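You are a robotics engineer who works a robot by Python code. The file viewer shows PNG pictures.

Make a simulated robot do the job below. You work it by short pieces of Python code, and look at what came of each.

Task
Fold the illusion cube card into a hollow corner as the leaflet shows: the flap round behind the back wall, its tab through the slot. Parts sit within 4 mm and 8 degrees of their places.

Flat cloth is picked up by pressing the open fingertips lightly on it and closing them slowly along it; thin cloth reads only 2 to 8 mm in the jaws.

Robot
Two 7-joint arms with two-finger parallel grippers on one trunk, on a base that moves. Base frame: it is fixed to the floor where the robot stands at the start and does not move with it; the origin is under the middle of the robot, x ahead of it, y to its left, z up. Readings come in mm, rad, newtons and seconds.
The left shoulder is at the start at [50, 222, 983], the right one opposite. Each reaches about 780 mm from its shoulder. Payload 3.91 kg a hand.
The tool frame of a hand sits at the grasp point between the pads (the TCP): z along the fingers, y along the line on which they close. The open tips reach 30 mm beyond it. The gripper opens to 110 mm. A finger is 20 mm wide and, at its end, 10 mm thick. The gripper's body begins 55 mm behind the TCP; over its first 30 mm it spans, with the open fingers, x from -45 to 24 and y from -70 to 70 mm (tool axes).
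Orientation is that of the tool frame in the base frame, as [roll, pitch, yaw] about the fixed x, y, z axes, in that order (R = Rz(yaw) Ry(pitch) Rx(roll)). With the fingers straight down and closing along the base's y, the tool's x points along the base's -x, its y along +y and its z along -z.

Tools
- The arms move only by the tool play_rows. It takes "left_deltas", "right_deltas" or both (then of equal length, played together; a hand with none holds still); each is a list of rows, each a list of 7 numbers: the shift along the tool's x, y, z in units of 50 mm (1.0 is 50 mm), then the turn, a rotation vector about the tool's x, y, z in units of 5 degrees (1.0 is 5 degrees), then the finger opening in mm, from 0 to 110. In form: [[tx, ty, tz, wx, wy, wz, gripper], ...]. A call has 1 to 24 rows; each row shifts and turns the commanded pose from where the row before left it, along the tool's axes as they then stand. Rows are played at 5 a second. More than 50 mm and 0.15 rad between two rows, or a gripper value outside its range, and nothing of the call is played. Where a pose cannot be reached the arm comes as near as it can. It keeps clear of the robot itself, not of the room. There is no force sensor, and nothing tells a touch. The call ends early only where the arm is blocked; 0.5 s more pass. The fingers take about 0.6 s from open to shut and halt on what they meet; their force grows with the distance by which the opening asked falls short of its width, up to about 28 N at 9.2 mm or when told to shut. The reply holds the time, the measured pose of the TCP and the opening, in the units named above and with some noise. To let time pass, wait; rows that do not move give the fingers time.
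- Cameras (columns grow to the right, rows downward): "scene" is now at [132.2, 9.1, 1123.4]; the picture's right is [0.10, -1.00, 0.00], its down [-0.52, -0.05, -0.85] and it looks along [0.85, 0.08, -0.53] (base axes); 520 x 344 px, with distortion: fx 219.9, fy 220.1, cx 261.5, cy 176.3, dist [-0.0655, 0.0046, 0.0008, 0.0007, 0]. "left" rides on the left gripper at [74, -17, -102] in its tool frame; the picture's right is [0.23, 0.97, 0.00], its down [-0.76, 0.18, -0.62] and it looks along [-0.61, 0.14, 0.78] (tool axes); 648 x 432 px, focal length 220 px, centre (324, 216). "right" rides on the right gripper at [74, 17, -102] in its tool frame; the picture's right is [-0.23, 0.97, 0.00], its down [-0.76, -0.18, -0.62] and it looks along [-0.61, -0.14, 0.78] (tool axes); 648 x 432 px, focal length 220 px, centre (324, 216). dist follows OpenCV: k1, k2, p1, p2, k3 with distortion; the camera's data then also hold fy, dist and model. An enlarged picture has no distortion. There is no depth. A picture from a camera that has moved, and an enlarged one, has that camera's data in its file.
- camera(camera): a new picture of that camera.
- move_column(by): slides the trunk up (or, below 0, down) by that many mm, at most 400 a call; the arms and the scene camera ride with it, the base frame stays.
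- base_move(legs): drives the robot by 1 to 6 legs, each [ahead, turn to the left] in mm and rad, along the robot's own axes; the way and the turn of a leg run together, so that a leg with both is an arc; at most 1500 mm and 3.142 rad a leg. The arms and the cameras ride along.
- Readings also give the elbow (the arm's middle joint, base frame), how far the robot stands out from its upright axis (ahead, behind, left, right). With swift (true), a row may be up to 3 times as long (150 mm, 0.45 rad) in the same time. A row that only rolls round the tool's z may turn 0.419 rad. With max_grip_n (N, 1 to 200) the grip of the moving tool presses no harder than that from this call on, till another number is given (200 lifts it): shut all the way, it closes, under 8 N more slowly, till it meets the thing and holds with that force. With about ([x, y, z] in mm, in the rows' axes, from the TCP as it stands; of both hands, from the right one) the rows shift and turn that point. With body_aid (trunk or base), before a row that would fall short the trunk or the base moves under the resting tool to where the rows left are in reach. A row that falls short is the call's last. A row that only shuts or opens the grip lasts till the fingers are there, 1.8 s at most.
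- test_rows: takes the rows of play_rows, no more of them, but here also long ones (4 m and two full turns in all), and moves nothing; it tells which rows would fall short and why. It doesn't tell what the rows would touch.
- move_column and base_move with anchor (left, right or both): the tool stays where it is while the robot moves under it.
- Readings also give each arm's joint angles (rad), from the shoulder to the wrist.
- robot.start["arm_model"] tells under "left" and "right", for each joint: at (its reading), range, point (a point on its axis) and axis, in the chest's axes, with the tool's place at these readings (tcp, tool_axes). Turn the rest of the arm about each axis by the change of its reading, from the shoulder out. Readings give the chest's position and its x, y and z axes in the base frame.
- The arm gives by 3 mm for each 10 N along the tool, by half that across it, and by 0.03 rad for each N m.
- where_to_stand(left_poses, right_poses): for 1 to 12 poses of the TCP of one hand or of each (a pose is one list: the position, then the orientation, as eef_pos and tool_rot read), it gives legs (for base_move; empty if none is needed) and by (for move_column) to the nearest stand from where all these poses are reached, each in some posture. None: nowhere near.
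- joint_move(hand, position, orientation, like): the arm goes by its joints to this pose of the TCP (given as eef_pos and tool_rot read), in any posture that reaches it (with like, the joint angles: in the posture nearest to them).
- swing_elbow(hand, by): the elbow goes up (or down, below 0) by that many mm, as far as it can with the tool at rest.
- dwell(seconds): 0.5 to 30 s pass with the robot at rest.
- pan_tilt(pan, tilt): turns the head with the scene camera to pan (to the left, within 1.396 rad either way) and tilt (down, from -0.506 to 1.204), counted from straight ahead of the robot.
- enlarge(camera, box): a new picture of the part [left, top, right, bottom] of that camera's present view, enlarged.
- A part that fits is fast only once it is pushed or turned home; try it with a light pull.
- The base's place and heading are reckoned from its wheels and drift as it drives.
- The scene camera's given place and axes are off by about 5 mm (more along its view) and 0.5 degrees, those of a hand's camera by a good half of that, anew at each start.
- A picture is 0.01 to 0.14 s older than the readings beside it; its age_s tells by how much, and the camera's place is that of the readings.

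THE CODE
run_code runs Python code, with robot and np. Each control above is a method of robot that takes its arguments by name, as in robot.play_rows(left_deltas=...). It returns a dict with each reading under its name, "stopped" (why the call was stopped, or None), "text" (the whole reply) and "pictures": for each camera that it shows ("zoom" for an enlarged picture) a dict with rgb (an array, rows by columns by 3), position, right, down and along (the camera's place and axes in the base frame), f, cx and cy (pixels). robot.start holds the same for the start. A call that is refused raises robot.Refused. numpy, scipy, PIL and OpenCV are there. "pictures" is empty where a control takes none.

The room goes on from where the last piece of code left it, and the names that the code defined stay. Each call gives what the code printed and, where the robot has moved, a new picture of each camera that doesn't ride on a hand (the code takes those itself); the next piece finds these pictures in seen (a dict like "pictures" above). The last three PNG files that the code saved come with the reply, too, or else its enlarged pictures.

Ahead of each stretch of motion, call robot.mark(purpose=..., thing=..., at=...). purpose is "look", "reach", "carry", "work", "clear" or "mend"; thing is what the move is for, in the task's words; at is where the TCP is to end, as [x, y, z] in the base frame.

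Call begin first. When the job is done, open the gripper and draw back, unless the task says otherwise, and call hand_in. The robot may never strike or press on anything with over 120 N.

Request:
begin()

```text
The code runs in /workdir/runs/start0.
t: 0.0
left_eef_pos: [348.9, 372.7, 1026.6]
left_tool_rot: [-3.14, 0.002, -3.141]
left_opening: 110.0
left_joint angles: [-0.08, 2.164, 0.431, 1.744, 2.22, -1.745, 0.387]
left_elbow: [85.0, 464.0, 1153.4]
right_eef_pos: [341.5, -21.0, 1109.9]
right_tool_rot: [3.141, 0.0, -3.141]
right_opening: 110.0
right_joint angles: [2.227, 0.223, -1.323, 1.393, -0.948, 2.011, -1.745]
right_elbow: [276.2, -267.9, 1164.7]
trunk travel left (down, up): [-225.0, 257.0]
robot x, y, heading: [-1.3, 3.9, 0.0]
stands out: [394.0, 293.0, 536.0, 336.0]
chest position: [0.6, -0.2, 982.5]
chest axes: [[1.0, 0.0, 0.0], [0.0, 1.0, 0.0], [0.0, 0.0, 1.0]]
head pan, tilt: [0.098, 0.555]
at 0 s; pictures: scene
```

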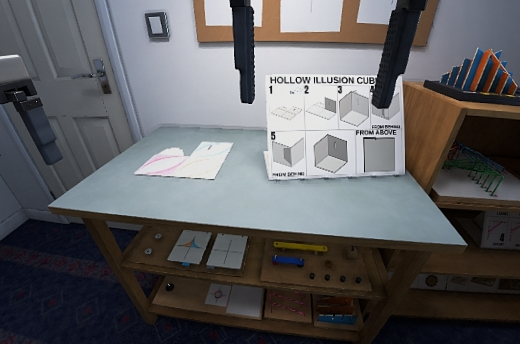

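```python
from PIL import Image
import json
print({k:v for k,v in robot.start.items() if k not in ('pictures','text')})
def save(p,name,scale=1):
    im=Image.fromarray(p['rgb'])
    if scale!=1: im=im.resize((int(im.width*scale),int(im.height*scale)),Image.LANCZOS)
    im.save(name)
r=robot.enlarge(camera='scene',box=[255,65,415,190]); z=r['pictures']['zoom']; save(z,'leaf.png'); print(z['rgb'].shape, {k:v for k,v in z.items() if k!='rgb'})
r=robot.enlarge(camera='scene',box=[125,125,245,195]); z2=r['pictures']['zoom']; save(z2,'card.png');print(z2['rgb'].shape,{k:v for k,v in z2.items() if k!='rgb'})
```

```text
{'stopped': None, 't': 0.0, 'left_eef_pos': [348.9, 372.7, 1026.6], 'left_tool_rot': [-3.14, 0.002, -3.141], 'left_opening': 110.0, 'left_joint angles': [-0.08, 2.164, 0.431, 1.744, 2.22, -1.745, 0.387], 'left_elbow': [85.0, 464.0, 1153.4], 'right_eef_pos': [341.5, -21.0, 1109.9], 'right_tool_rot': [3.141, 0.0, -3.141], 'right_opening': 110.0, 'right_joint angles': [2.227, 0.223, -1.323, 1.393, -0.948, 2.011, -1.745], 'right_elbow': [276.2, -267.9, 1164.7], 'trunk travel left (down, up)': [-225.0, 257.0], 'robot x, y, heading': [-1.3, 3.9, 0.0], 'stands out': [394.0, 293.0, 536.0, 336.0], 'chest position': [0.6, -0.2, 982.5], 'chest axes': [[1.0, 0.0, 0.0], [0.0, 1.0, 0.0], [0.0, 0.0, 1.0]], 'head pan, tilt': [0.098, 0.555], 'arm_model': {'left': {'at': [-0.07941, 2.16456, 0.43162, 1.74306, 2.22093, -1.74498, 0.38711], 'range': [[-1.15192, 2.96706], [-0.40143, 2.56563], [-2.56563, 2.56563], [0.03491, 2.51327], [-2.86234, 2.86234], [-2.00713, 2.00713], [-3.00197, 3.00197]], 'point': [[50.0, 157.8, 0.0], [50.0, 222.2, 0.0], [54.0, 296.2, 49.8], [81.9, 464.2, 171.4], [170.0, 445.4, 199.4], [348.5, 372.5, 233.5], [348.5, 372.5, 178.5]], 'axis': [[0.0, -1.0, 0.0],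 [0.9968, 0.0, -0.0794], [-0.0444, -0.8289, -0.5577], [0.3573, 0.5081, -0.7837], [-0.9115, 0.3726, -0.174], [-0.3783, -0.9257, -0.0003], [-0.0008, -0.0001, 1.0]], 'slides': [False, False, False, False, False, False, False], 'tcp': [348.6, 372.5, 43.5], 'tool_axes': [[-1.0, 0.0009, -0.0008], [0.0009, 1.0, 0.0001], [0.0008, 0.0001, -1.0]]}, 'right': {'at': [2.22652, 0.2234, -1.32313, 1.39242, -0.94841, 2.00992, -1.74498], 'range': [[-1.15192, 2.96706], [-0.40143, 2.56563], [-2.56563, 2.56563], [0.03491, 2.51327], [-2.86234, 2.86234], [-2.00713, 2.00713], [-3.00197, 3.00197]], 'point': [[50.0, -157.8, 0.0], [50.0, -222.2, 0.0], [119.0, -242.0, 53.1], [280.4, -269.3, 183.5], [310.1, -194.9, 233.2], [340.9, -20.4, 316.6], [340.9, -20.3, 261.6]], 'axis': [[0.0, -1.0, 0.0], [0.6098, 0.0, -0.7926], [0.7729, -0.2216, 0.5946], [-0.6342, -0.2391, 0.7353], [0.1576, 0.891, 0.4257], [-0.9847, 0.1741, 0.0001], [0.0, 0.0006, -1.0]], 'slides': [False, False, False, False, False, False, False], 'tcp': [340.9, -20.3, 126.6], 'tool_axes': [[-1.0, 0.0008, 0.0], [0.0008, 1.0, 0.0006], [0.0, 0.0006, -1.0]]}}}
(347, 520, 3) {'position': array([ 132.2,    9.1, 1123.4]), 'right': array([ 0.0979, -0.9952,  0.    ]), 'down': array([-0.5246, -0.0516, -0.8498]), 'along': array([ 0.8457,  0.0832, -0.5271]), 'f': 580.4, 'cx': 55.6, 'cy': 309.4, 'age_s': 0.054}
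(347, 520, 3) {'position': array([ 132.2,    9.1, 1123.4]), 'right': array([ 0.0979, -0.9952,  0.    ]), 'down': array([-0.5246, -0.0516, -0.8498]), 'along': array([ 0.8457,  0.0832, -0.5271]), 'f': 918.9, 'cx': 588.8, 'cy': 244.0, 'age_s': 0.054}
at 0 s; pictures: leaf.png, card.png
```

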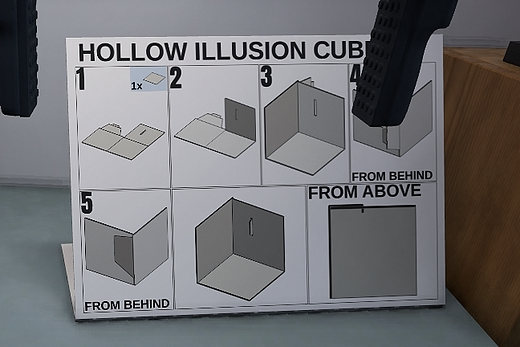

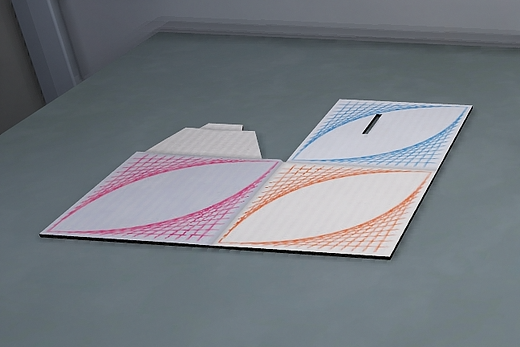

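```python
def zoom(cam,box,name=None,scale=2):
    r=robot.enlarge(camera=cam,box=box); z=r['pictures']['zoom']
    if name: save(z,name,scale)
    return z
a=zoom('scene',[263,80,343,133],'a.png')
b=zoom('scene',[332,80,412,133],'b.png')
c=zoom('scene',[265,127,345,180],'c.png')
```

```text
at 0 s; pictures: a.png, b.png, c.png
```

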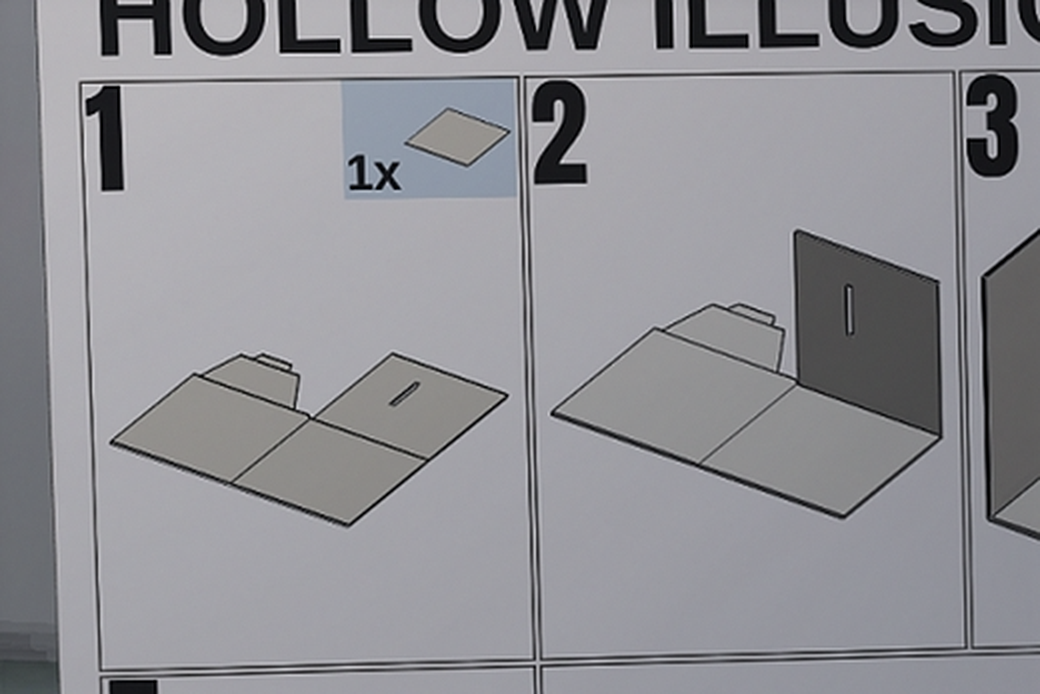

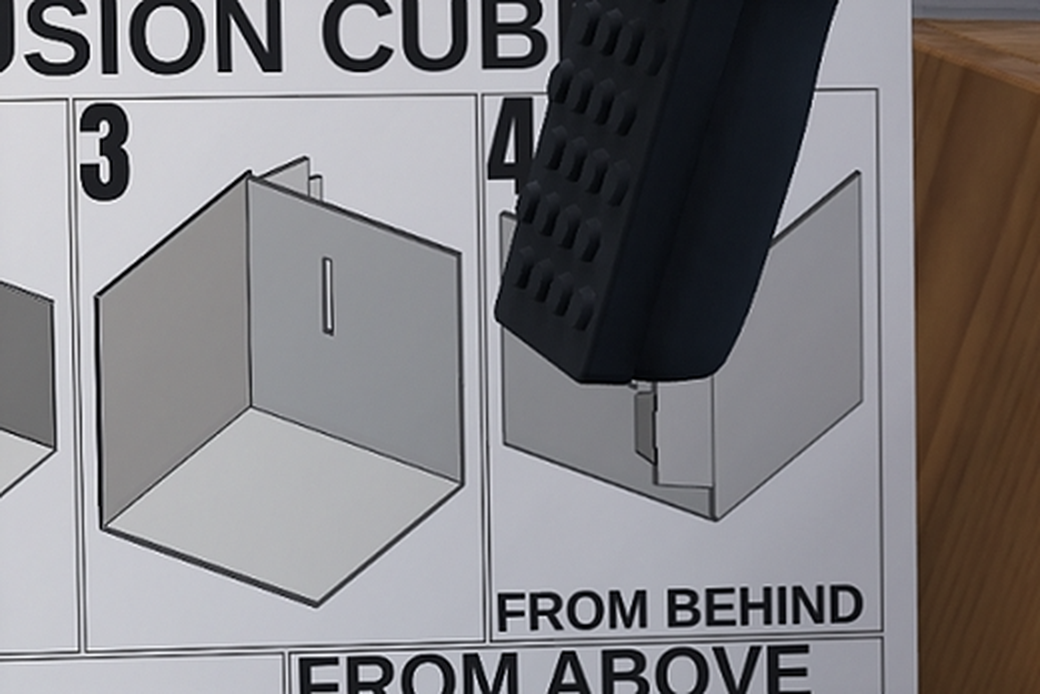

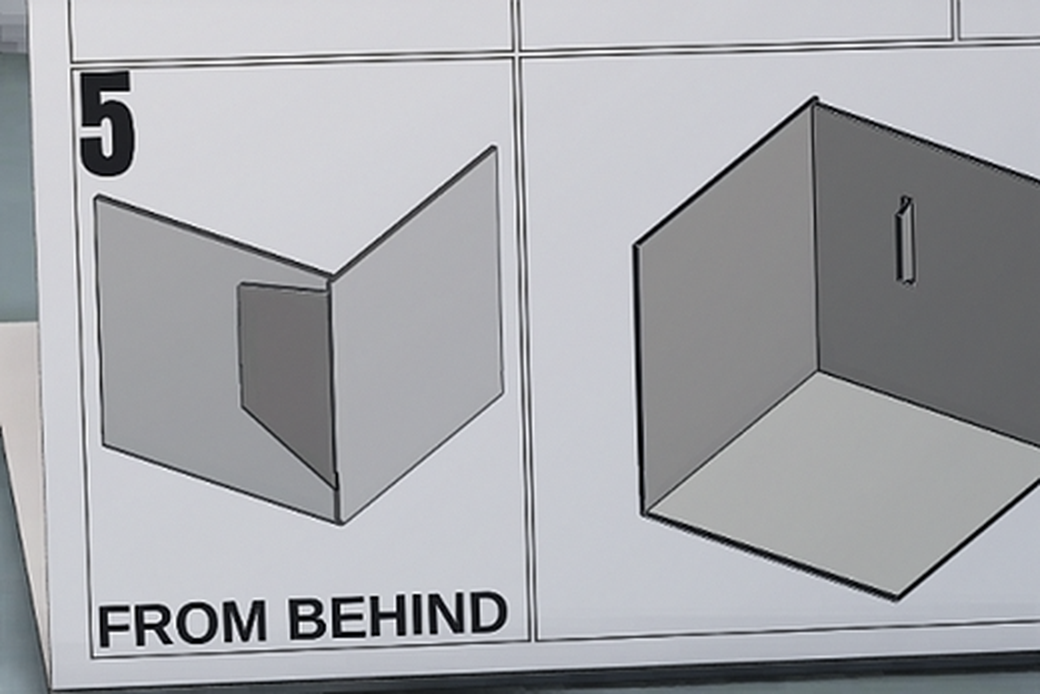

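```python
a=zoom('scene',[340,127,410,180],'a.png')
b=zoom('scene',[130,135,200,182],'b.png')
c=zoom('scene',[172,135,242,182],'c.png')
```

```text
at 0 s; pictures: a.png, b.png, c.png
```

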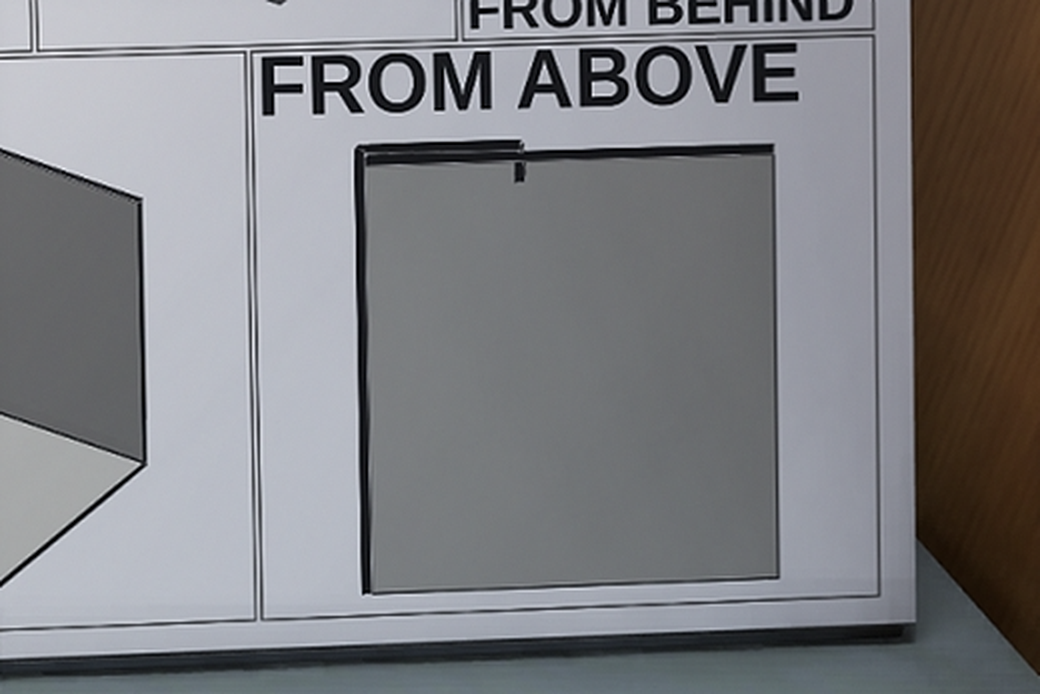

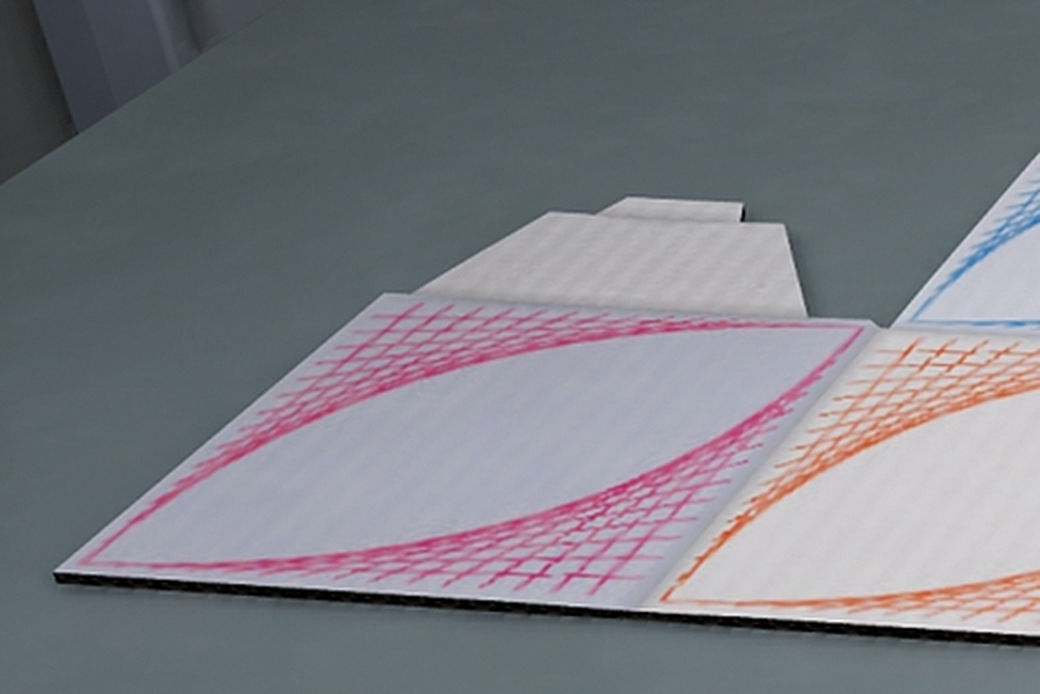

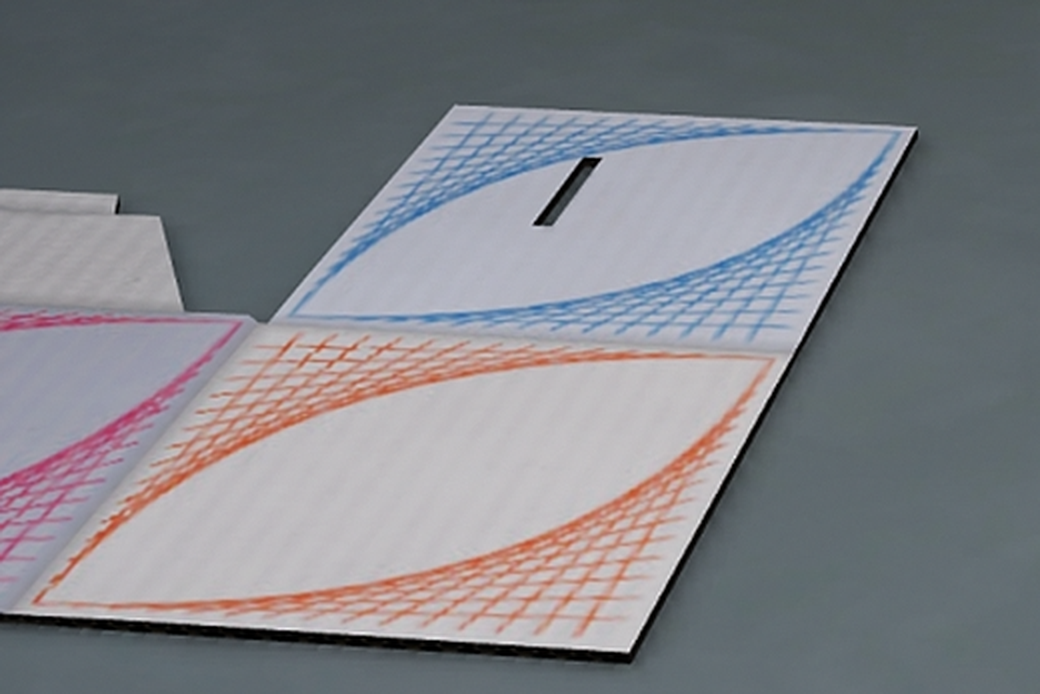

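```python
L0=robot.camera(camera='left')['pictures']['left']; R0=robot.camera(camera='right')['pictures']['right']; S0=robot.camera(camera='scene')['pictures']['scene']
for p in (L0,R0,S0): print({k:v for k,v in p.items() if k!='rgb'})
save(L0,'a.png',1.6); save(R0,'b.png',1.6); save(S0,'c.png',2)
```

```text
{'position': array([ 275.4,  354.6, 1128.8]), 'right': array([-2.263e-01,  9.740e-01, -4.000e-04]), 'down': array([0.7613, 0.1772, 0.6237]), 'along': array([ 0.6076,  0.1408, -0.7817]), 'f': 219.7, 'cx': 324.0, 'cy': 216.0, 'age_s': 0.046}
{'position': array([ 267.2,   -3.2, 1211.2]), 'right': array([2.294e-01, 9.734e-01, 5.000e-04]), 'down': array([ 0.7608, -0.1796,  0.6235]), 'along': array([ 0.607 , -0.1426, -0.7818]), 'f': 219.7, 'cx': 324.0, 'cy': 216.0, 'age_s': 0.04}
{'position': array([ 132.2,    9.1, 1123.4]), 'right': array([ 0.0979, -0.9952,  0.    ]), 'down': array([-0.5246, -0.0516, -0.8498]), 'along': array([ 0.8457,  0.0832, -0.5271]), 'f': 219.9, 'cx': 261.5, 'cy': 176.3, 'fy': 220.1, 'dist': array([-0.0655,  0.0046,  0.0008,  0.0007,  0.    ]), 'model': 'radial', 'age_s': 0.054}
at 0 s; pictures: a.png, b.png, c.png
```

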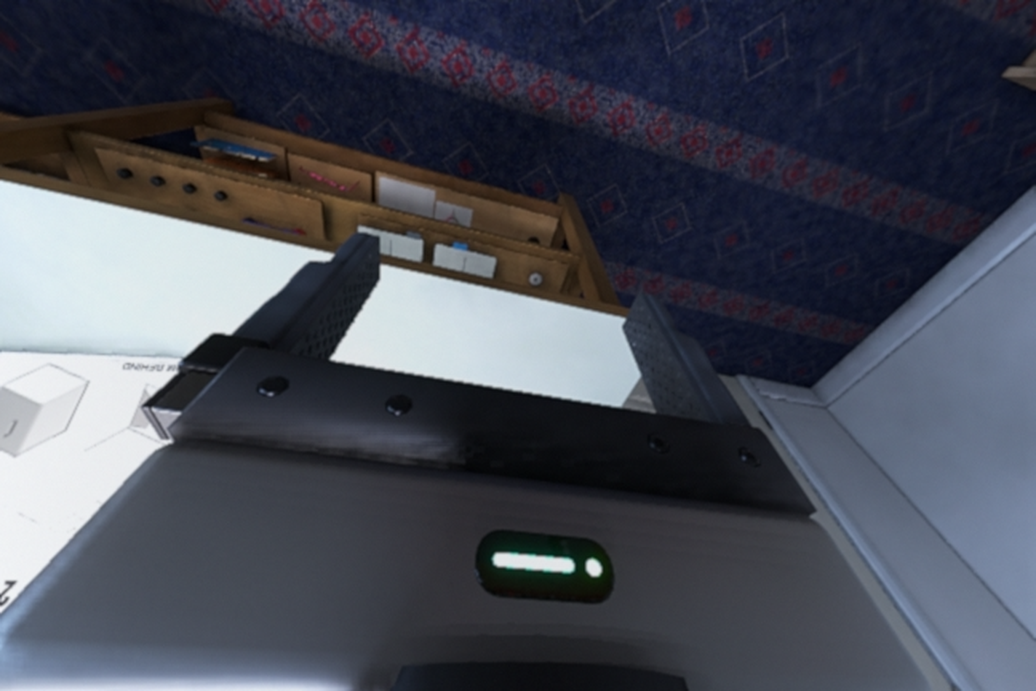

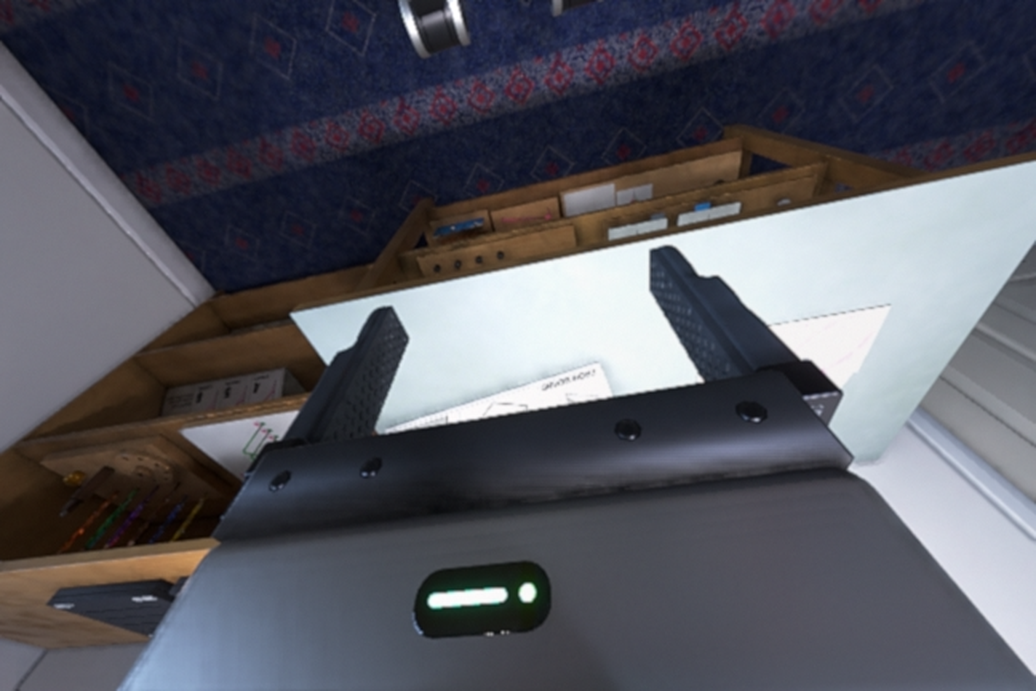

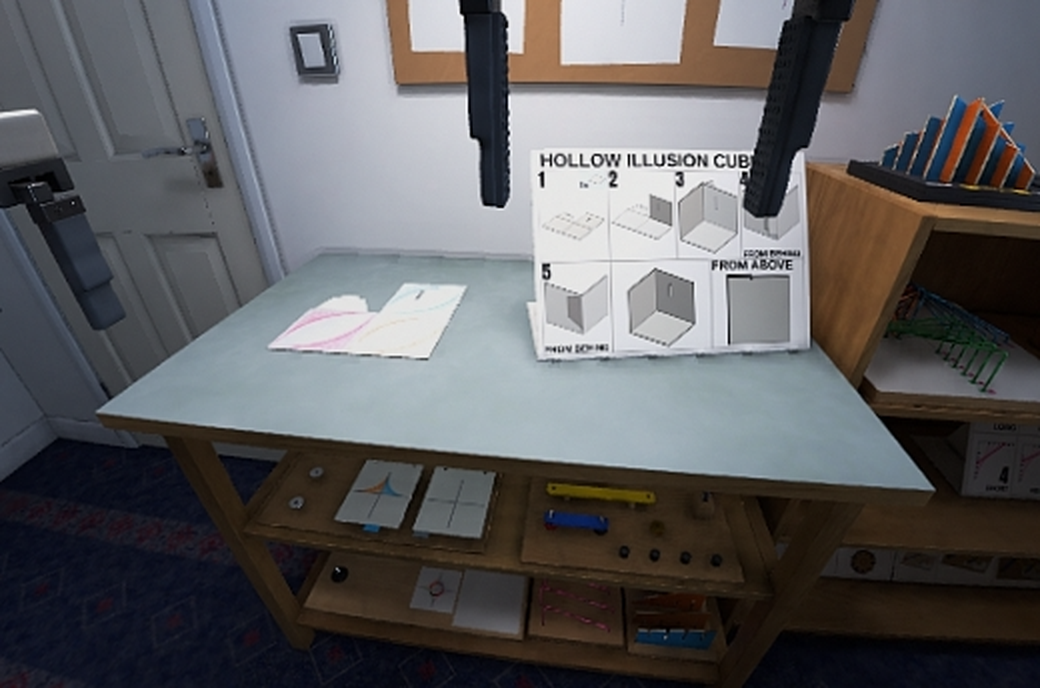

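```python
import cv2
from scipy.spatial.transform import Rotation as Rot
def ray(p,u,v,scale=1):
    u=(u+0.5)/scale-0.5; v=(v+0.5)/scale-0.5
    if 'dist' in p:
        K=np.array([[p['f'],0,p['cx']],[0,p.get('fy',p['f']),p['cy']],[0,0,1]])
        x,y=cv2.undistortPoints(np.array([[[u,v]]],float),K,np.array(p['dist']))[0,0]
    else:
        x=(u-p['cx'])/p['f']; y=(v-p['cy'])/p['f']
    d=np.array(p['right'])*x+np.array(p['down'])*y+np.array(p['along'])
    return np.array(p['position'],float),d/np.linalg.norm(d)
def tri(rays):
    A=np.zeros((3,3));b=np.zeros(3)
    for o,d in rays:
        M=np.eye(3)-np.outer(d,d);A+=M;b+=M@o
    X=np.linalg.solve(A,b)
    return X,[float(np.linalg.norm(np.cross(X-o,d))) for o,d in rays]
def onz(p,u,v,z,scale=1):
    o,d=ray(p,u,v,scale); return o+d*(z-o[2])/d[2]
def proj(p,X,scale=1):
    X=np.atleast_2d(X)-np.array(p['position'])
    c=np.stack([X@p['right'],X@p['down'],X@p['along']],1)
    x=c[:,0]/c[:,2];y=c[:,1]/c[:,2]
    if 'dist' in p:
        k1,k2,p1,p2,k3=p['dist'];r2=x*x+y*y;g=1+k1*r2+k2*r2*r2+k3*r2**3
        x,y=x*g+2*p1*x*y+p2*(r2+2*x*x),y*g+p1*(r2+2*y*y)+2*p2*x*y
    uv=np.stack([x*p['f']+p['cx'],y*p.get('fy',p['f'])+p['cy']],1)
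    return (uv+0.5)*scale-0.5
print(tri([ray(S0,270,348,2),ray(R0,890,305,1.6)]))
print(tri([ray(S0,934,491,2),ray(R0,291,313,1.6)]))
print(tri([ray(S0,538,358,2),ray(R0,600,363,1.6)]))
Ra=zoom('right',[480,160,588,232],'a.png',1.5)
Sa=zoom('scene',[125,125,245,195],'b.png',2)
La=zoom('left',[330,170,450,270],'c.png',1.5)
```

```text
(array([638.24417439, 437.78861297, 794.53664849]), [0.9955729378752485, 0.9955729378754706])
(array([ 474.08458232, -405.11266919,  762.58143887]), [1.449978862563365, 1.4499788625631922])
(array([661.17855631,  39.43100819, 786.64442735]), [0.9298791541650419, 0.9298791541649938])
at 0 s; pictures: a.png, b.png, c.png
```

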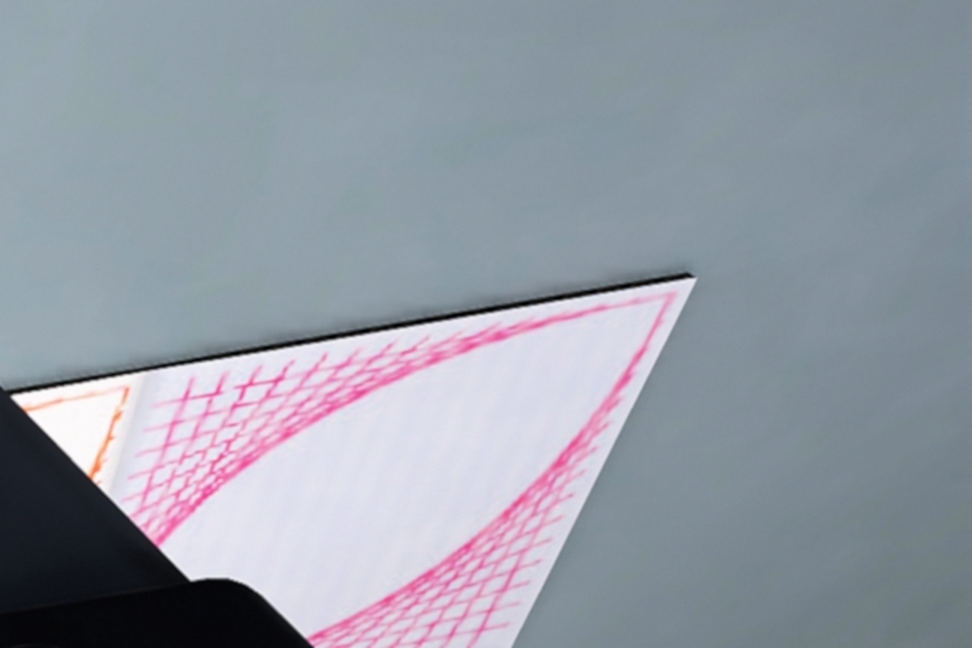

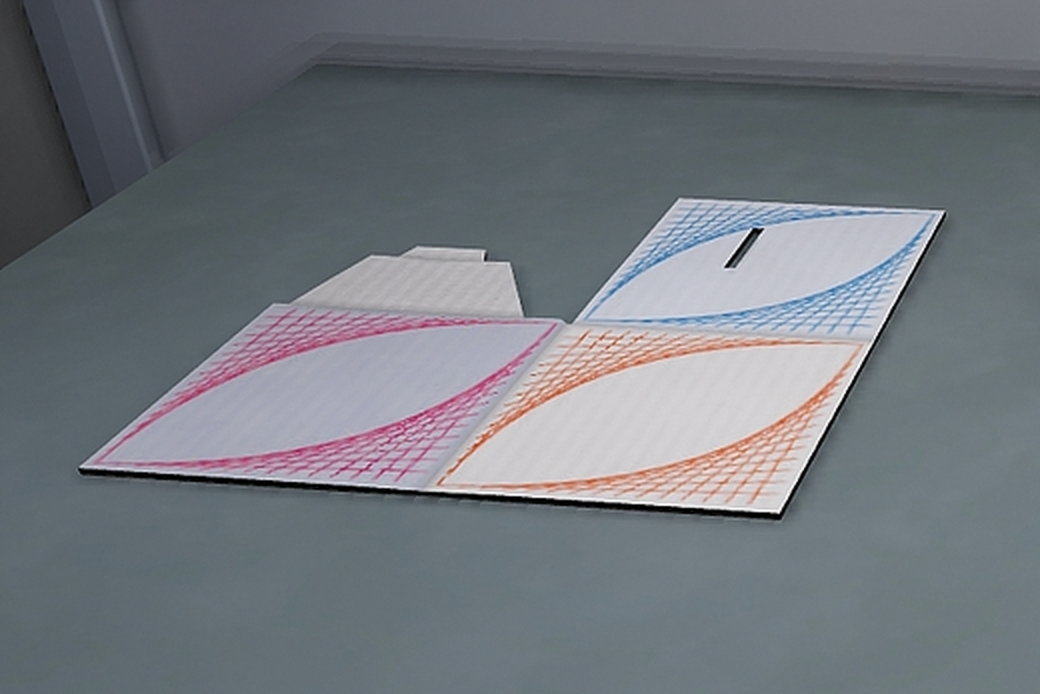

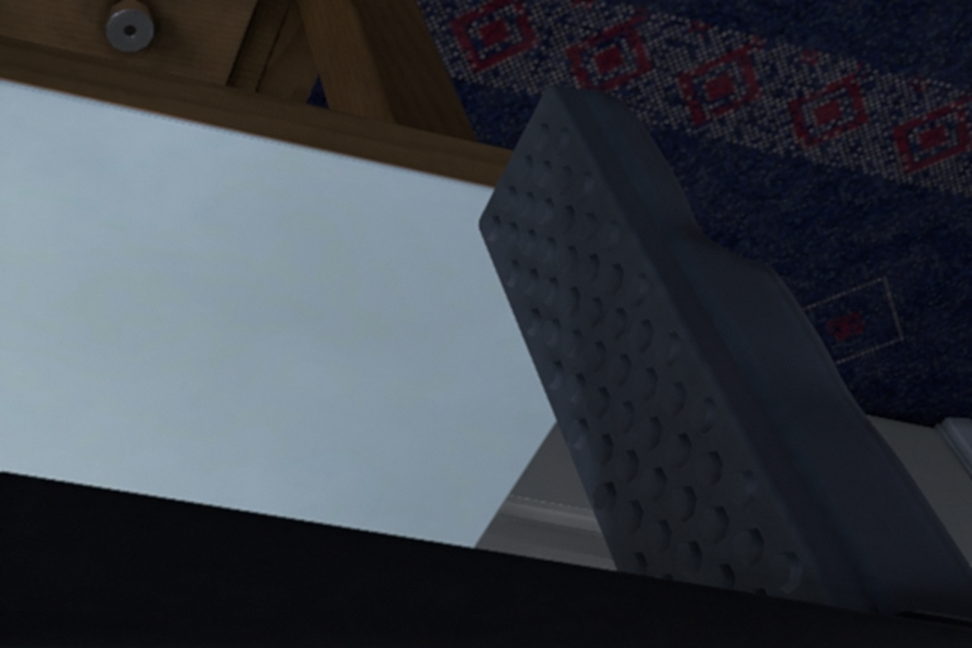

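```python
print(tri([ray(Sa,79,468,2),ray(Ra,696,278,1.5)]))
print(tri([ray(Sa,437,485,2),ray(Ra,129,388,1.5)]))
Rb=zoom('right',[540,80,648,300],'a.png',1.5)
Sb=zoom('scene',[35,120,185,230],'b.png',2)
Lb=zoom('left',[0,90,240,250],'c.png',1.5)
```

```text
(array([646.30838156, 449.36300112, 787.85616548]), [0.08883720151062766, 0.08883720151064613])
(array([653.96388104, 322.2449002 , 783.71331895]), [0.09773280377881047, 0.09773280377897693])
at 0 s; pictures: a.png, b.png, c.png
```

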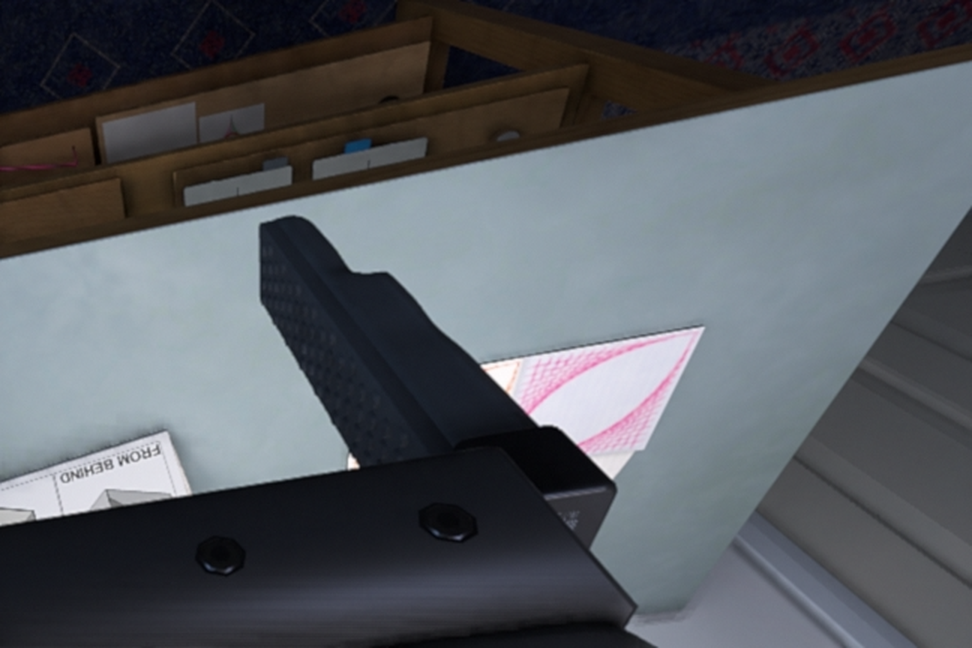

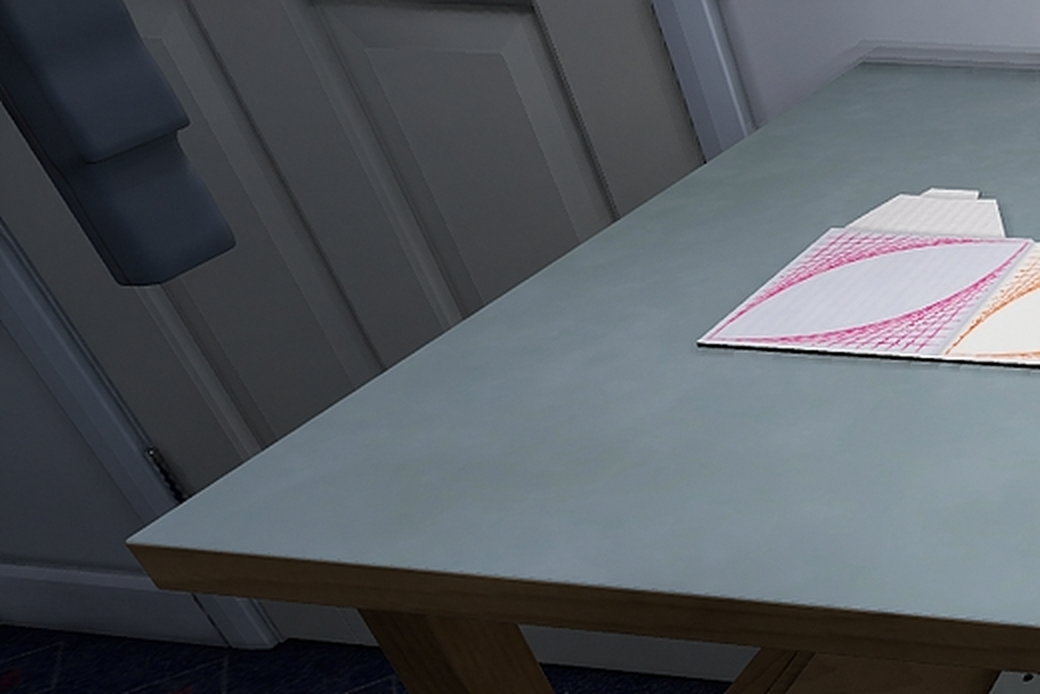

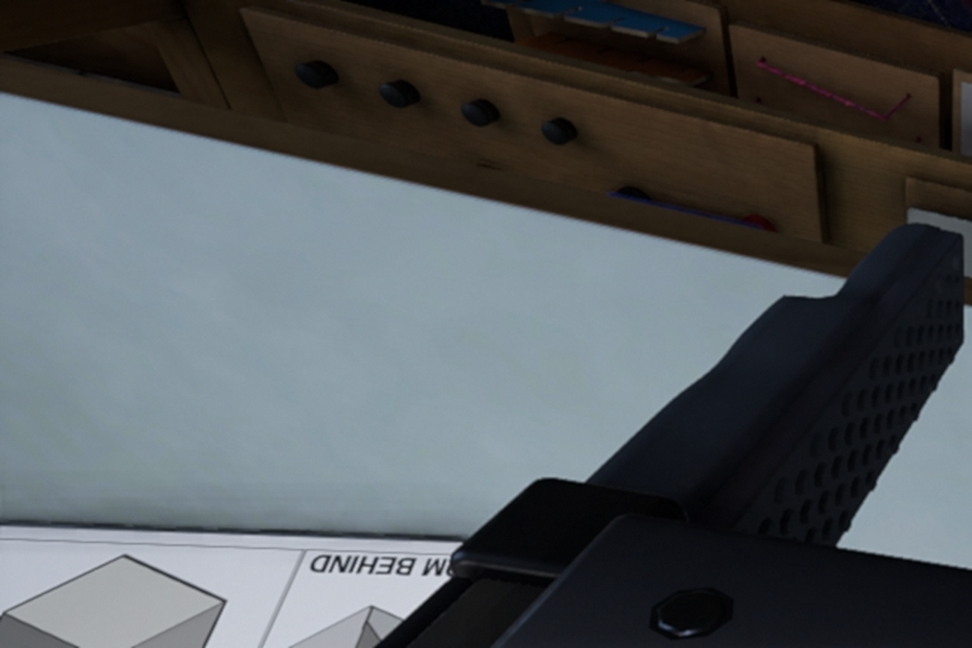

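```python
print('D',tri([ray(Lb,320,563,1.5),ray(Rb,67,477,1.5)]))
print('line',tri([ray(Lb,304,551,1.5),ray(Rb,55,470,1.5)]))
for z in (770,775,780,785,790):
    print(z)
    print('  L left edge',onz(La,556,422,z,1.5).round(0),onz(La,476,546,z,1.5).round(0),' front',onz(La,0,80,z,1.5).round(0),onz(La,495,187,z,1.5).round(0), onz(Lb,0,92,z,1.5).round(0))
    print('  R left edge',onz(Rb,970,208,z,1.5).round(0),onz(Rb,750,518,z,1.5).round(0),' front',onz(Rb,970,66,z,1.5).round(0),onz(Rb,0,260,z,1.5).round(0))
    print('  S left edge',onz(Sb,127,541,z,2).round(0),onz(Sb,706,164,z,2).round(0),onz(Sb,860,64,z,2).round(0),' front',onz(Sb,1038,625,z,2).round(0),onz(S0,934,491,z,2).round(0))
```

```text
D (array([673.80755453, -54.97416468, 804.19655102]), [2.4945422689552097, 2.4945422689549654])
line (array([670.32235493, -64.34979201, 798.98781503]), [0.8122554860030106, 0.812255486002981])
770
  L left edge [569. 599. 770.] [634. 598. 770.]  front [480. 385. 770.] [482. 538. 770.] [ 470. -106.  770.]
  R left edge [595. 610. 770.] [930. 608. 770.]  front [487. 549. 770.] [476. -66. 770.]
  S left edge [495. 616. 770.] [901. 611. 770.] [1111.  608.  770.]  front [484. 210. 770.] [ 467. -395.  770.]
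775
  L left edge [565. 596. 775.] [629. 595. 775.]  front [477. 384. 775.] [479. 536. 775.] [ 467. -100.  775.]
  R left edge [591. 603. 775.] [923. 601. 775.]  front [485. 543. 775.] [474. -65. 775.]
  S left edge [490. 607. 775.] [890. 602. 775.] [1097.  600.  775.]  front [479. 207. 775.] [ 462. -389.  775.]
780
  L left edge [560. 593. 780.] [624. 591. 780.]  front [474. 384. 780.] [476. 533. 780.] [465. -93. 780.]
  R left edge [587. 596. 780.] [915. 594. 780.]  front [482. 537. 780.] [472. -65. 780.]
  S left edge [485. 598. 780.] [879. 594. 780.] [1083.  591.  780.]  front [474. 204. 780.] [ 457. -383.  780.]
785
  L left edge [556. 589. 785.] [619. 588. 785.]  front [471. 383. 785.] [474. 531. 785.] [462. -87. 785.]
  R left edge [584. 589. 785.] [908. 587. 785.]  front [480. 531. 785.] [469. -64. 785.]
  S left edge [480. 590. 785.] [868. 585. 785.] [1069.  583.  785.]  front [469. 202. 785.] [ 453. -378.  785.]
790
  L left edge [552. 586. 790.] [614. 585. 790.]  front [469. 383. 790.] [471. 528. 790.] [459. -80. 790.]
  R left edge [580. 582. 790.] [900. 580. 790.]  front [477. 524. 790.] [467. -63. 790.]
  S left edge [475. 581. 790.] [857. 577. 790.] [1056.  574.  790.]  front [464. 199. 790.] [ 448. -372.  790.]
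at 0 s; pictures: none, as the robot has not moved
```

```python
pts={'side near-left':(79,468),'hinge near':(428,487),'floor near-right':(781,512),'floor far right':(873,341),'back far right':(946,210),'back far left':(679,198),'corner':(573,323),'side far right':(560,319),'side far left':(273,304),'flap root L':(292,303),'flap root R':(524,317),'flap end L':(371,255),'flap end R':(511,263),'tab root L':(403,256),'tab end L':(418,246),'tab end R':(484,250),'tab root R':(483,261),'slot nearL':(724,267),'slot nearR':(737,268),'slot farL':(753,228),'slot farR':(765,229)}
for k,(u,v) in pts.items(): print(k,onz(Sa,u,v,787,2).round(1))
print('thick',onz(Sa,781,512,787,2),onz(Sa,781,519,784,2))
for n,(u,v) in {'leaf L':(538,358),'leaf R':(808,348),'leaf foot':(528,303)}.items(): print(n,onz(S0,u,v,785,2))
print(robot.start['text'])
```

```text
side near-left [647.6 450.4 787. ]
hinge near [647.4 321.9 787. ]
floor near-right [643.6 195.2 787. ]
floor far right [771.1 194.2 787. ]
back far right [903.1 192.1 787. ]
back far left [904.8 318.8 787. ]
corner [774.8 319.3 787. ]
side far right [777.8 326.  787. ]
side far left [779.5 449.6 787. ]
flap root L [781.2 442.2 787. ]
flap root R [778.1 341.3 787. ]
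flap end L [830.  431.9 787. ]
flap end R [828.  367.7 787. ]
tab root L [830.3 417.5 787. ]
tab end L [841.1 415.7 787. ]
tab end R [839.8 385.  787. ]
tab root R [828.8 380.7 787. ]
slot nearL [833.  274.7 787. ]
slot nearR [832.6 268.8 787. ]
slot farL [874.6 274.4 787. ]
slot farR [874.  268.7 787. ]
thick [643.60889744 195.17995968 787.        ] [643.8306479  195.59333459 784.        ]
leaf L [663.92409088  40.5174459  785.        ]
leaf R [ 732.9331976 -369.1961265  785.       ]
leaf foot [845.11896867  71.14901415 785.        ]
t: 0.0
left_eef_pos: [348.9, 372.7, 1026.6]
left_tool_rot: [-3.14, 0.002, -3.141]
left_opening: 110.0
left_joint angles: [-0.08, 2.164, 0.431, 1.744, 2.22, -1.745, 0.387]
left_elbow: [85.0, 464.0, 1153.4]
right_eef_pos: [341.5, -21.0, 1109.9]
right_tool_rot: [3.141, 0.0, -3.141]
right_opening: 110.0
right_joint angles: [2.227, 0.223, -1.323, 1.393, -0.948, 2.011, -1.745]
right_elbow: [276.2, -267.9, 1164.7]
trunk travel left (down, up): [-225.0, 257.0]
robot x, y, heading: [-1.3, 3.9, 0.0]
stands out: [394.0, 293.0, 536.0, 336.0]
chest position: [0.6, -0.2, 982.5]
chest axes: [[1.0, 0.0, 0.0], [0.0, 1.0, 0.0], [0.0, 0.0, 1.0]]
head pan, tilt: [0.098, 0.555]
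at 0 s; pictures: none, as the robot has not moved
```

```python
Rc=zoom('right',[200,0,440,160],'a.png',1.5)
print('caster',onz(R0,435,30,40,1.6),onz(R0,435,55,40,1.6),onz(R0,570,8,40,1.6))
print('left leg foot',onz(S0,297,650,0,2), tri([ray(S0,297,650,2),ray(L0,566,194,1.6),ray(R0,728,126,1.6)]))
print('shelf things',tri([ray(S0,296,503,2),ray(L0,536,279,1.6),ray(R0,783,203,1.6)]))
print('right leg',tri([ray(L0,230,101,1.6),ray(R0,432,199,1.6)]))
def rpy(R): return Rot.from_matrix(R).as_euler('xyz')
def Rm(rpy_): return Rot.from_euler('xyz',rpy_).as_matrix()
def frame(z,y):
    z=np.array(z,float);z/=np.linalg.norm(z);y=np.array(y,float);y-=z*(y@z);y/=np.linalg.norm(y)
    return np.stack([np.cross(y,z),y,z],1)
for x in (700,750,800,850):
    print(x,robot.where_to_stand(left_poses=[[x,255,815]+list(rpy(frame([-0.07,0,-1],[1,0,0])))])['text'])
```

```text
caster [ 152.60578092 -189.0353067    40.        ] [ 197.51668562 -206.91068224   40.        ] [190.16081869 142.74486188  40.        ]
left leg foot [551.06652794 592.2071325    0.        ] (array([531.04601578, 553.54122783,  51.4104576 ]), [10.674058522521543, 1.770709342583151, 11.909312633368675])
shelf things (array([597.56954065, 463.14768398, 489.2283509 ]), [3.8789989367701745, 2.0672470321103873, 3.878908602803936])
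right leg (array([ 520.00447342, -348.53865124,   38.48888064]), [8.512035957112529, 8.512035957112678])
700 legs: [[225.0, 0.0]]
by: 0.0
750 legs: [[225.0, 0.0], [0.0, -0.262]]
by: 0.0
800 legs: [[225.0, 0.0], [0.0, -0.524]]
by: 0.0
850 legs: [[0.0, 0.321], [237.2, 0.0], [0.0, -0.845]]
by: 0.0
at 0 s; pictures: scene, a.png
```

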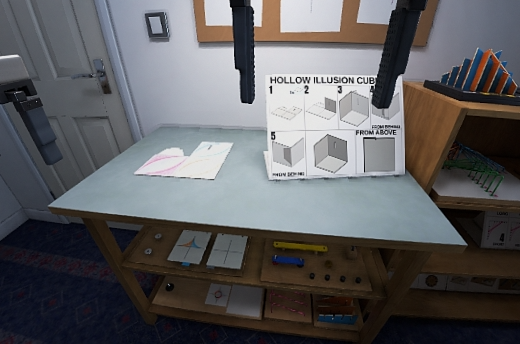

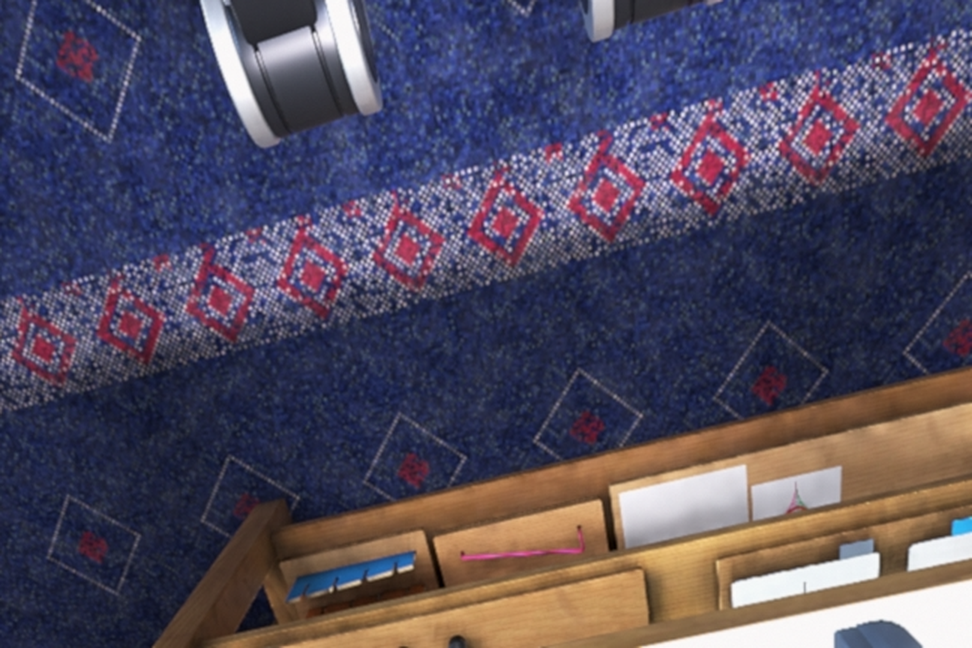

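```python
F1=zoom('scene',[160,0,325,110],'a.png',2)
F2=zoom('scene',[215,65,275,110],'b.png',2)
F3=zoom('scene',[0,45,150,175],'c.png',2)
def onx(p,u,v,x,scale=1):
    o,d=ray(p,u,v,scale); return o+d*(x-o[0])/d[0]
```

```text
at 0 s; pictures: a.png, b.png, c.png
```

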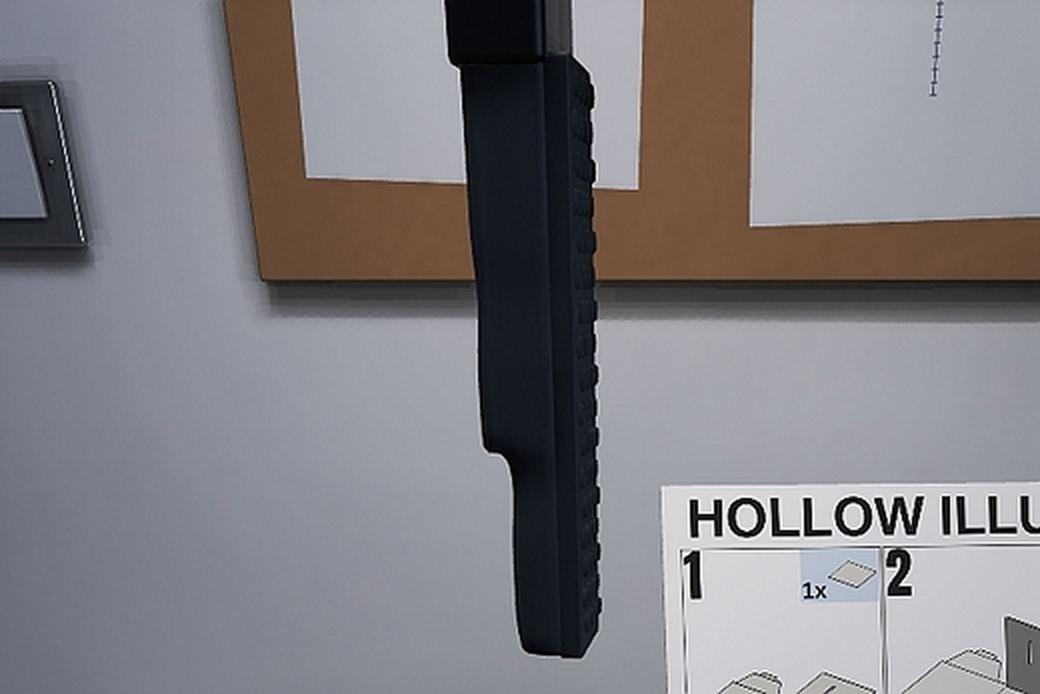

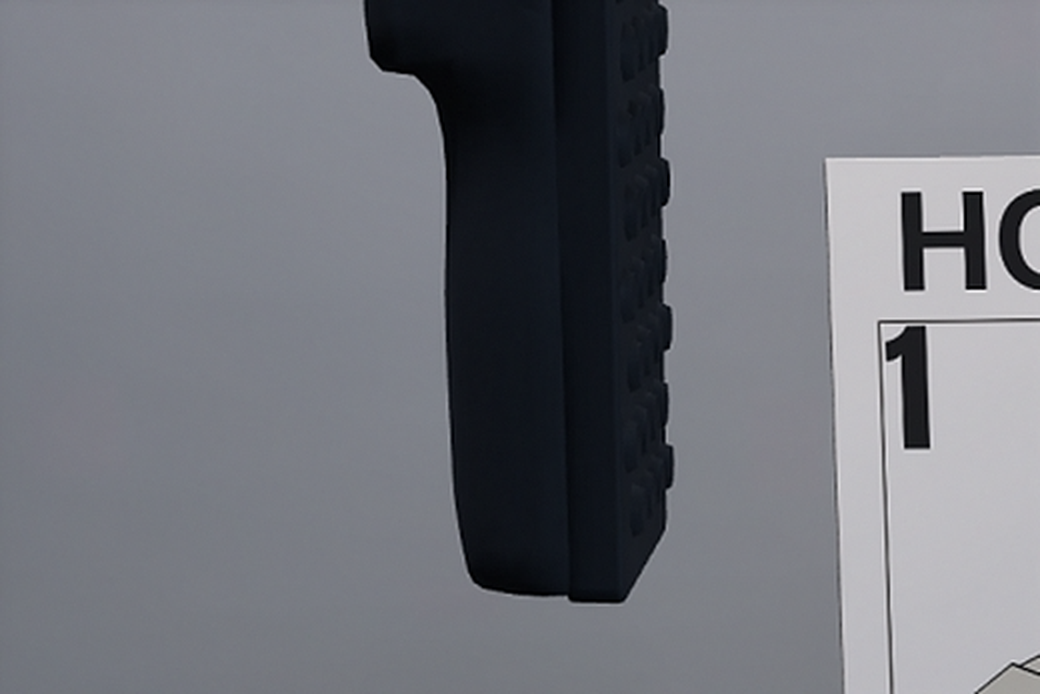

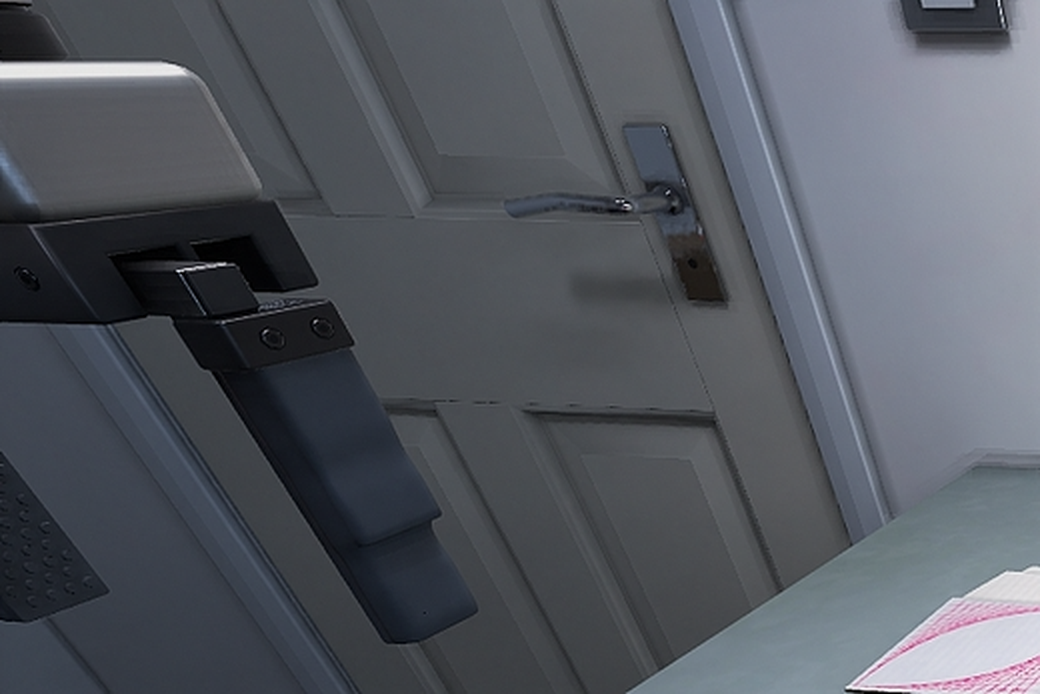

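```python
for n,(u,v) in {'pad tip':(583,657),'back tip':(521,651),'step in':(512,470),'step out':(485,448),'pad at step':(581,455),'top back':(461,66),'top pad':(573,55)}.items():
    print(n,onx(F1,u,v,331.5,2).round(1))
print('far pad tip',onx(F1,597,632,351.5,2).round(1))
AM=robot.start['arm_model']
def fk(side,q,chest=np.array([0,0,982.5]),head=0.0,full=False):
    m=AM[side]; T=np.eye(4); pts=[]; axs=[]
    for i in range(7):
        a=np.array(m['axis'][i]);a=a/np.linalg.norm(a);p=np.array(m['point'][i])
        pts.append(T[:3,:3]@p+T[:3,3]);axs.append(T[:3,:3]@a)
        R=Rot.from_rotvec(a*(q[i]-m['at'][i])).as_matrix();A=np.eye(4);A[:3,:3]=R;A[:3,3]=p-R@p;T=T@A
    Rz=Rot.from_euler('z',head).as_matrix()
    P=Rz@(T[:3,:3]@np.array(m['tcp'])+T[:3,3])+chest;R=Rz@T[:3,:3]@np.array(m['tool_axes']).T
    if full: return P,R,np.array(pts)@Rz.T+chest,np.array(axs)@Rz.T
    return P,R
def ik(side,P,R,q0,chest,head=0.0,it=80,margin=0.05):
    rg=np.array(AM[side]['range']);q=np.array(q0,float);mid=rg.mean(1);sp=(rg[:,1]-rg[:,0])/2
    for k in range(it):
        p,r,pts,axs=fk(side,q,chest,head,True)
        e=np.r_[(P-p)/200,Rot.from_matrix(R@r.T).as_rotvec()]
        if np.linalg.norm(e)<1e-4 and k>3: break
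        J=np.vstack([np.cross(axs,p-pts).T/200,axs.T])
        s=(q-mid)/sp; W=np.diag(1/(1+20*np.abs(s)**8))
        Jp=W@J.T@np.linalg.inv(J@W@J.T+1e-4*np.eye(6))
        dq=Jp@e+(np.eye(7)-Jp@J)@(-0.05*s**7)*(k<it-15)
        n=np.abs(dq).max()
        if n>0.25: dq*=0.25/n
        q=np.clip(q+dq,rg[:,0]+margin,rg[:,1]-margin)
    p,r=fk(side,q,chest,head)
    return q,np.linalg.norm(P-p),np.linalg.norm(Rot.from_matrix(R@r.T).as_rotvec())
print(fk('left',robot.start['left_joint angles']),fk('right',robot.start['right_joint angles']))
for s in('left','right'):
    _,_,pts,_=fk(s,robot.start[s+'_joint angles'],full=True);print(np.linalg.norm(pts[1]-pts[3]),np.linalg.norm(pts[5]-pts[3]))
    for q4 in (0.035,0.2,0.4,0.6,0.8):
        q=np.array(robot.start[s+'_joint angles']);q[3]=q4;_,_,pts,_=fk(s,q,full=True);print(q4,np.linalg.norm(pts[1]-pts[5]))
```

```text
pad tip [ 331.5   37.5 1075.4]
back tip [ 331.5   47.2 1076.1]
step in [ 331.5   47.3 1101.7]
step out [ 331.5   51.1 1104.6]
pad at step [ 331.5   37.1 1103.8]
top back [ 331.5   51.3 1148. ]
top pad [ 331.5   37.  1148.9]
far pad tip [ 351.5   37.8 1074.8]
(array([ 348.52260852,  372.64839268, 1025.43267539]), array([[-9.99999907e-01,  1.19608713e-03, -4.53249587e-04],
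       [ 1.19566317e-03,  9.99999407e-01,  7.60082538e-04],
       [ 4.54068378e-04,  7.58820011e-04, -9.99999933e-01]])) (array([ 340.55271592,  -20.35226294, 1109.13580169]), array([[-1.00000029e+00, -2.15046857e-04,  9.47573074e-05],
       [-2.15133451e-04,  1.00000006e+00, -9.10575204e-04],
       [-9.50414627e-05, -9.10595856e-04, -9.99999761e-01]]))
298.26090943601895 288.68817177225685
0.035 586.1873701321409
0.2 586.6572092411598
0.4 581.8796938350862
0.6 571.2898342605646
0.8 554.9935324853557
298.2864731900371 288.66428773508846
0.035 586.2000923633424
0.2 586.6519794054483
0.4 581.8527780784287
0.6 571.2415184215262
0.8 554.9243173881414
at 0 s; pictures: none, as the robot has not moved
```

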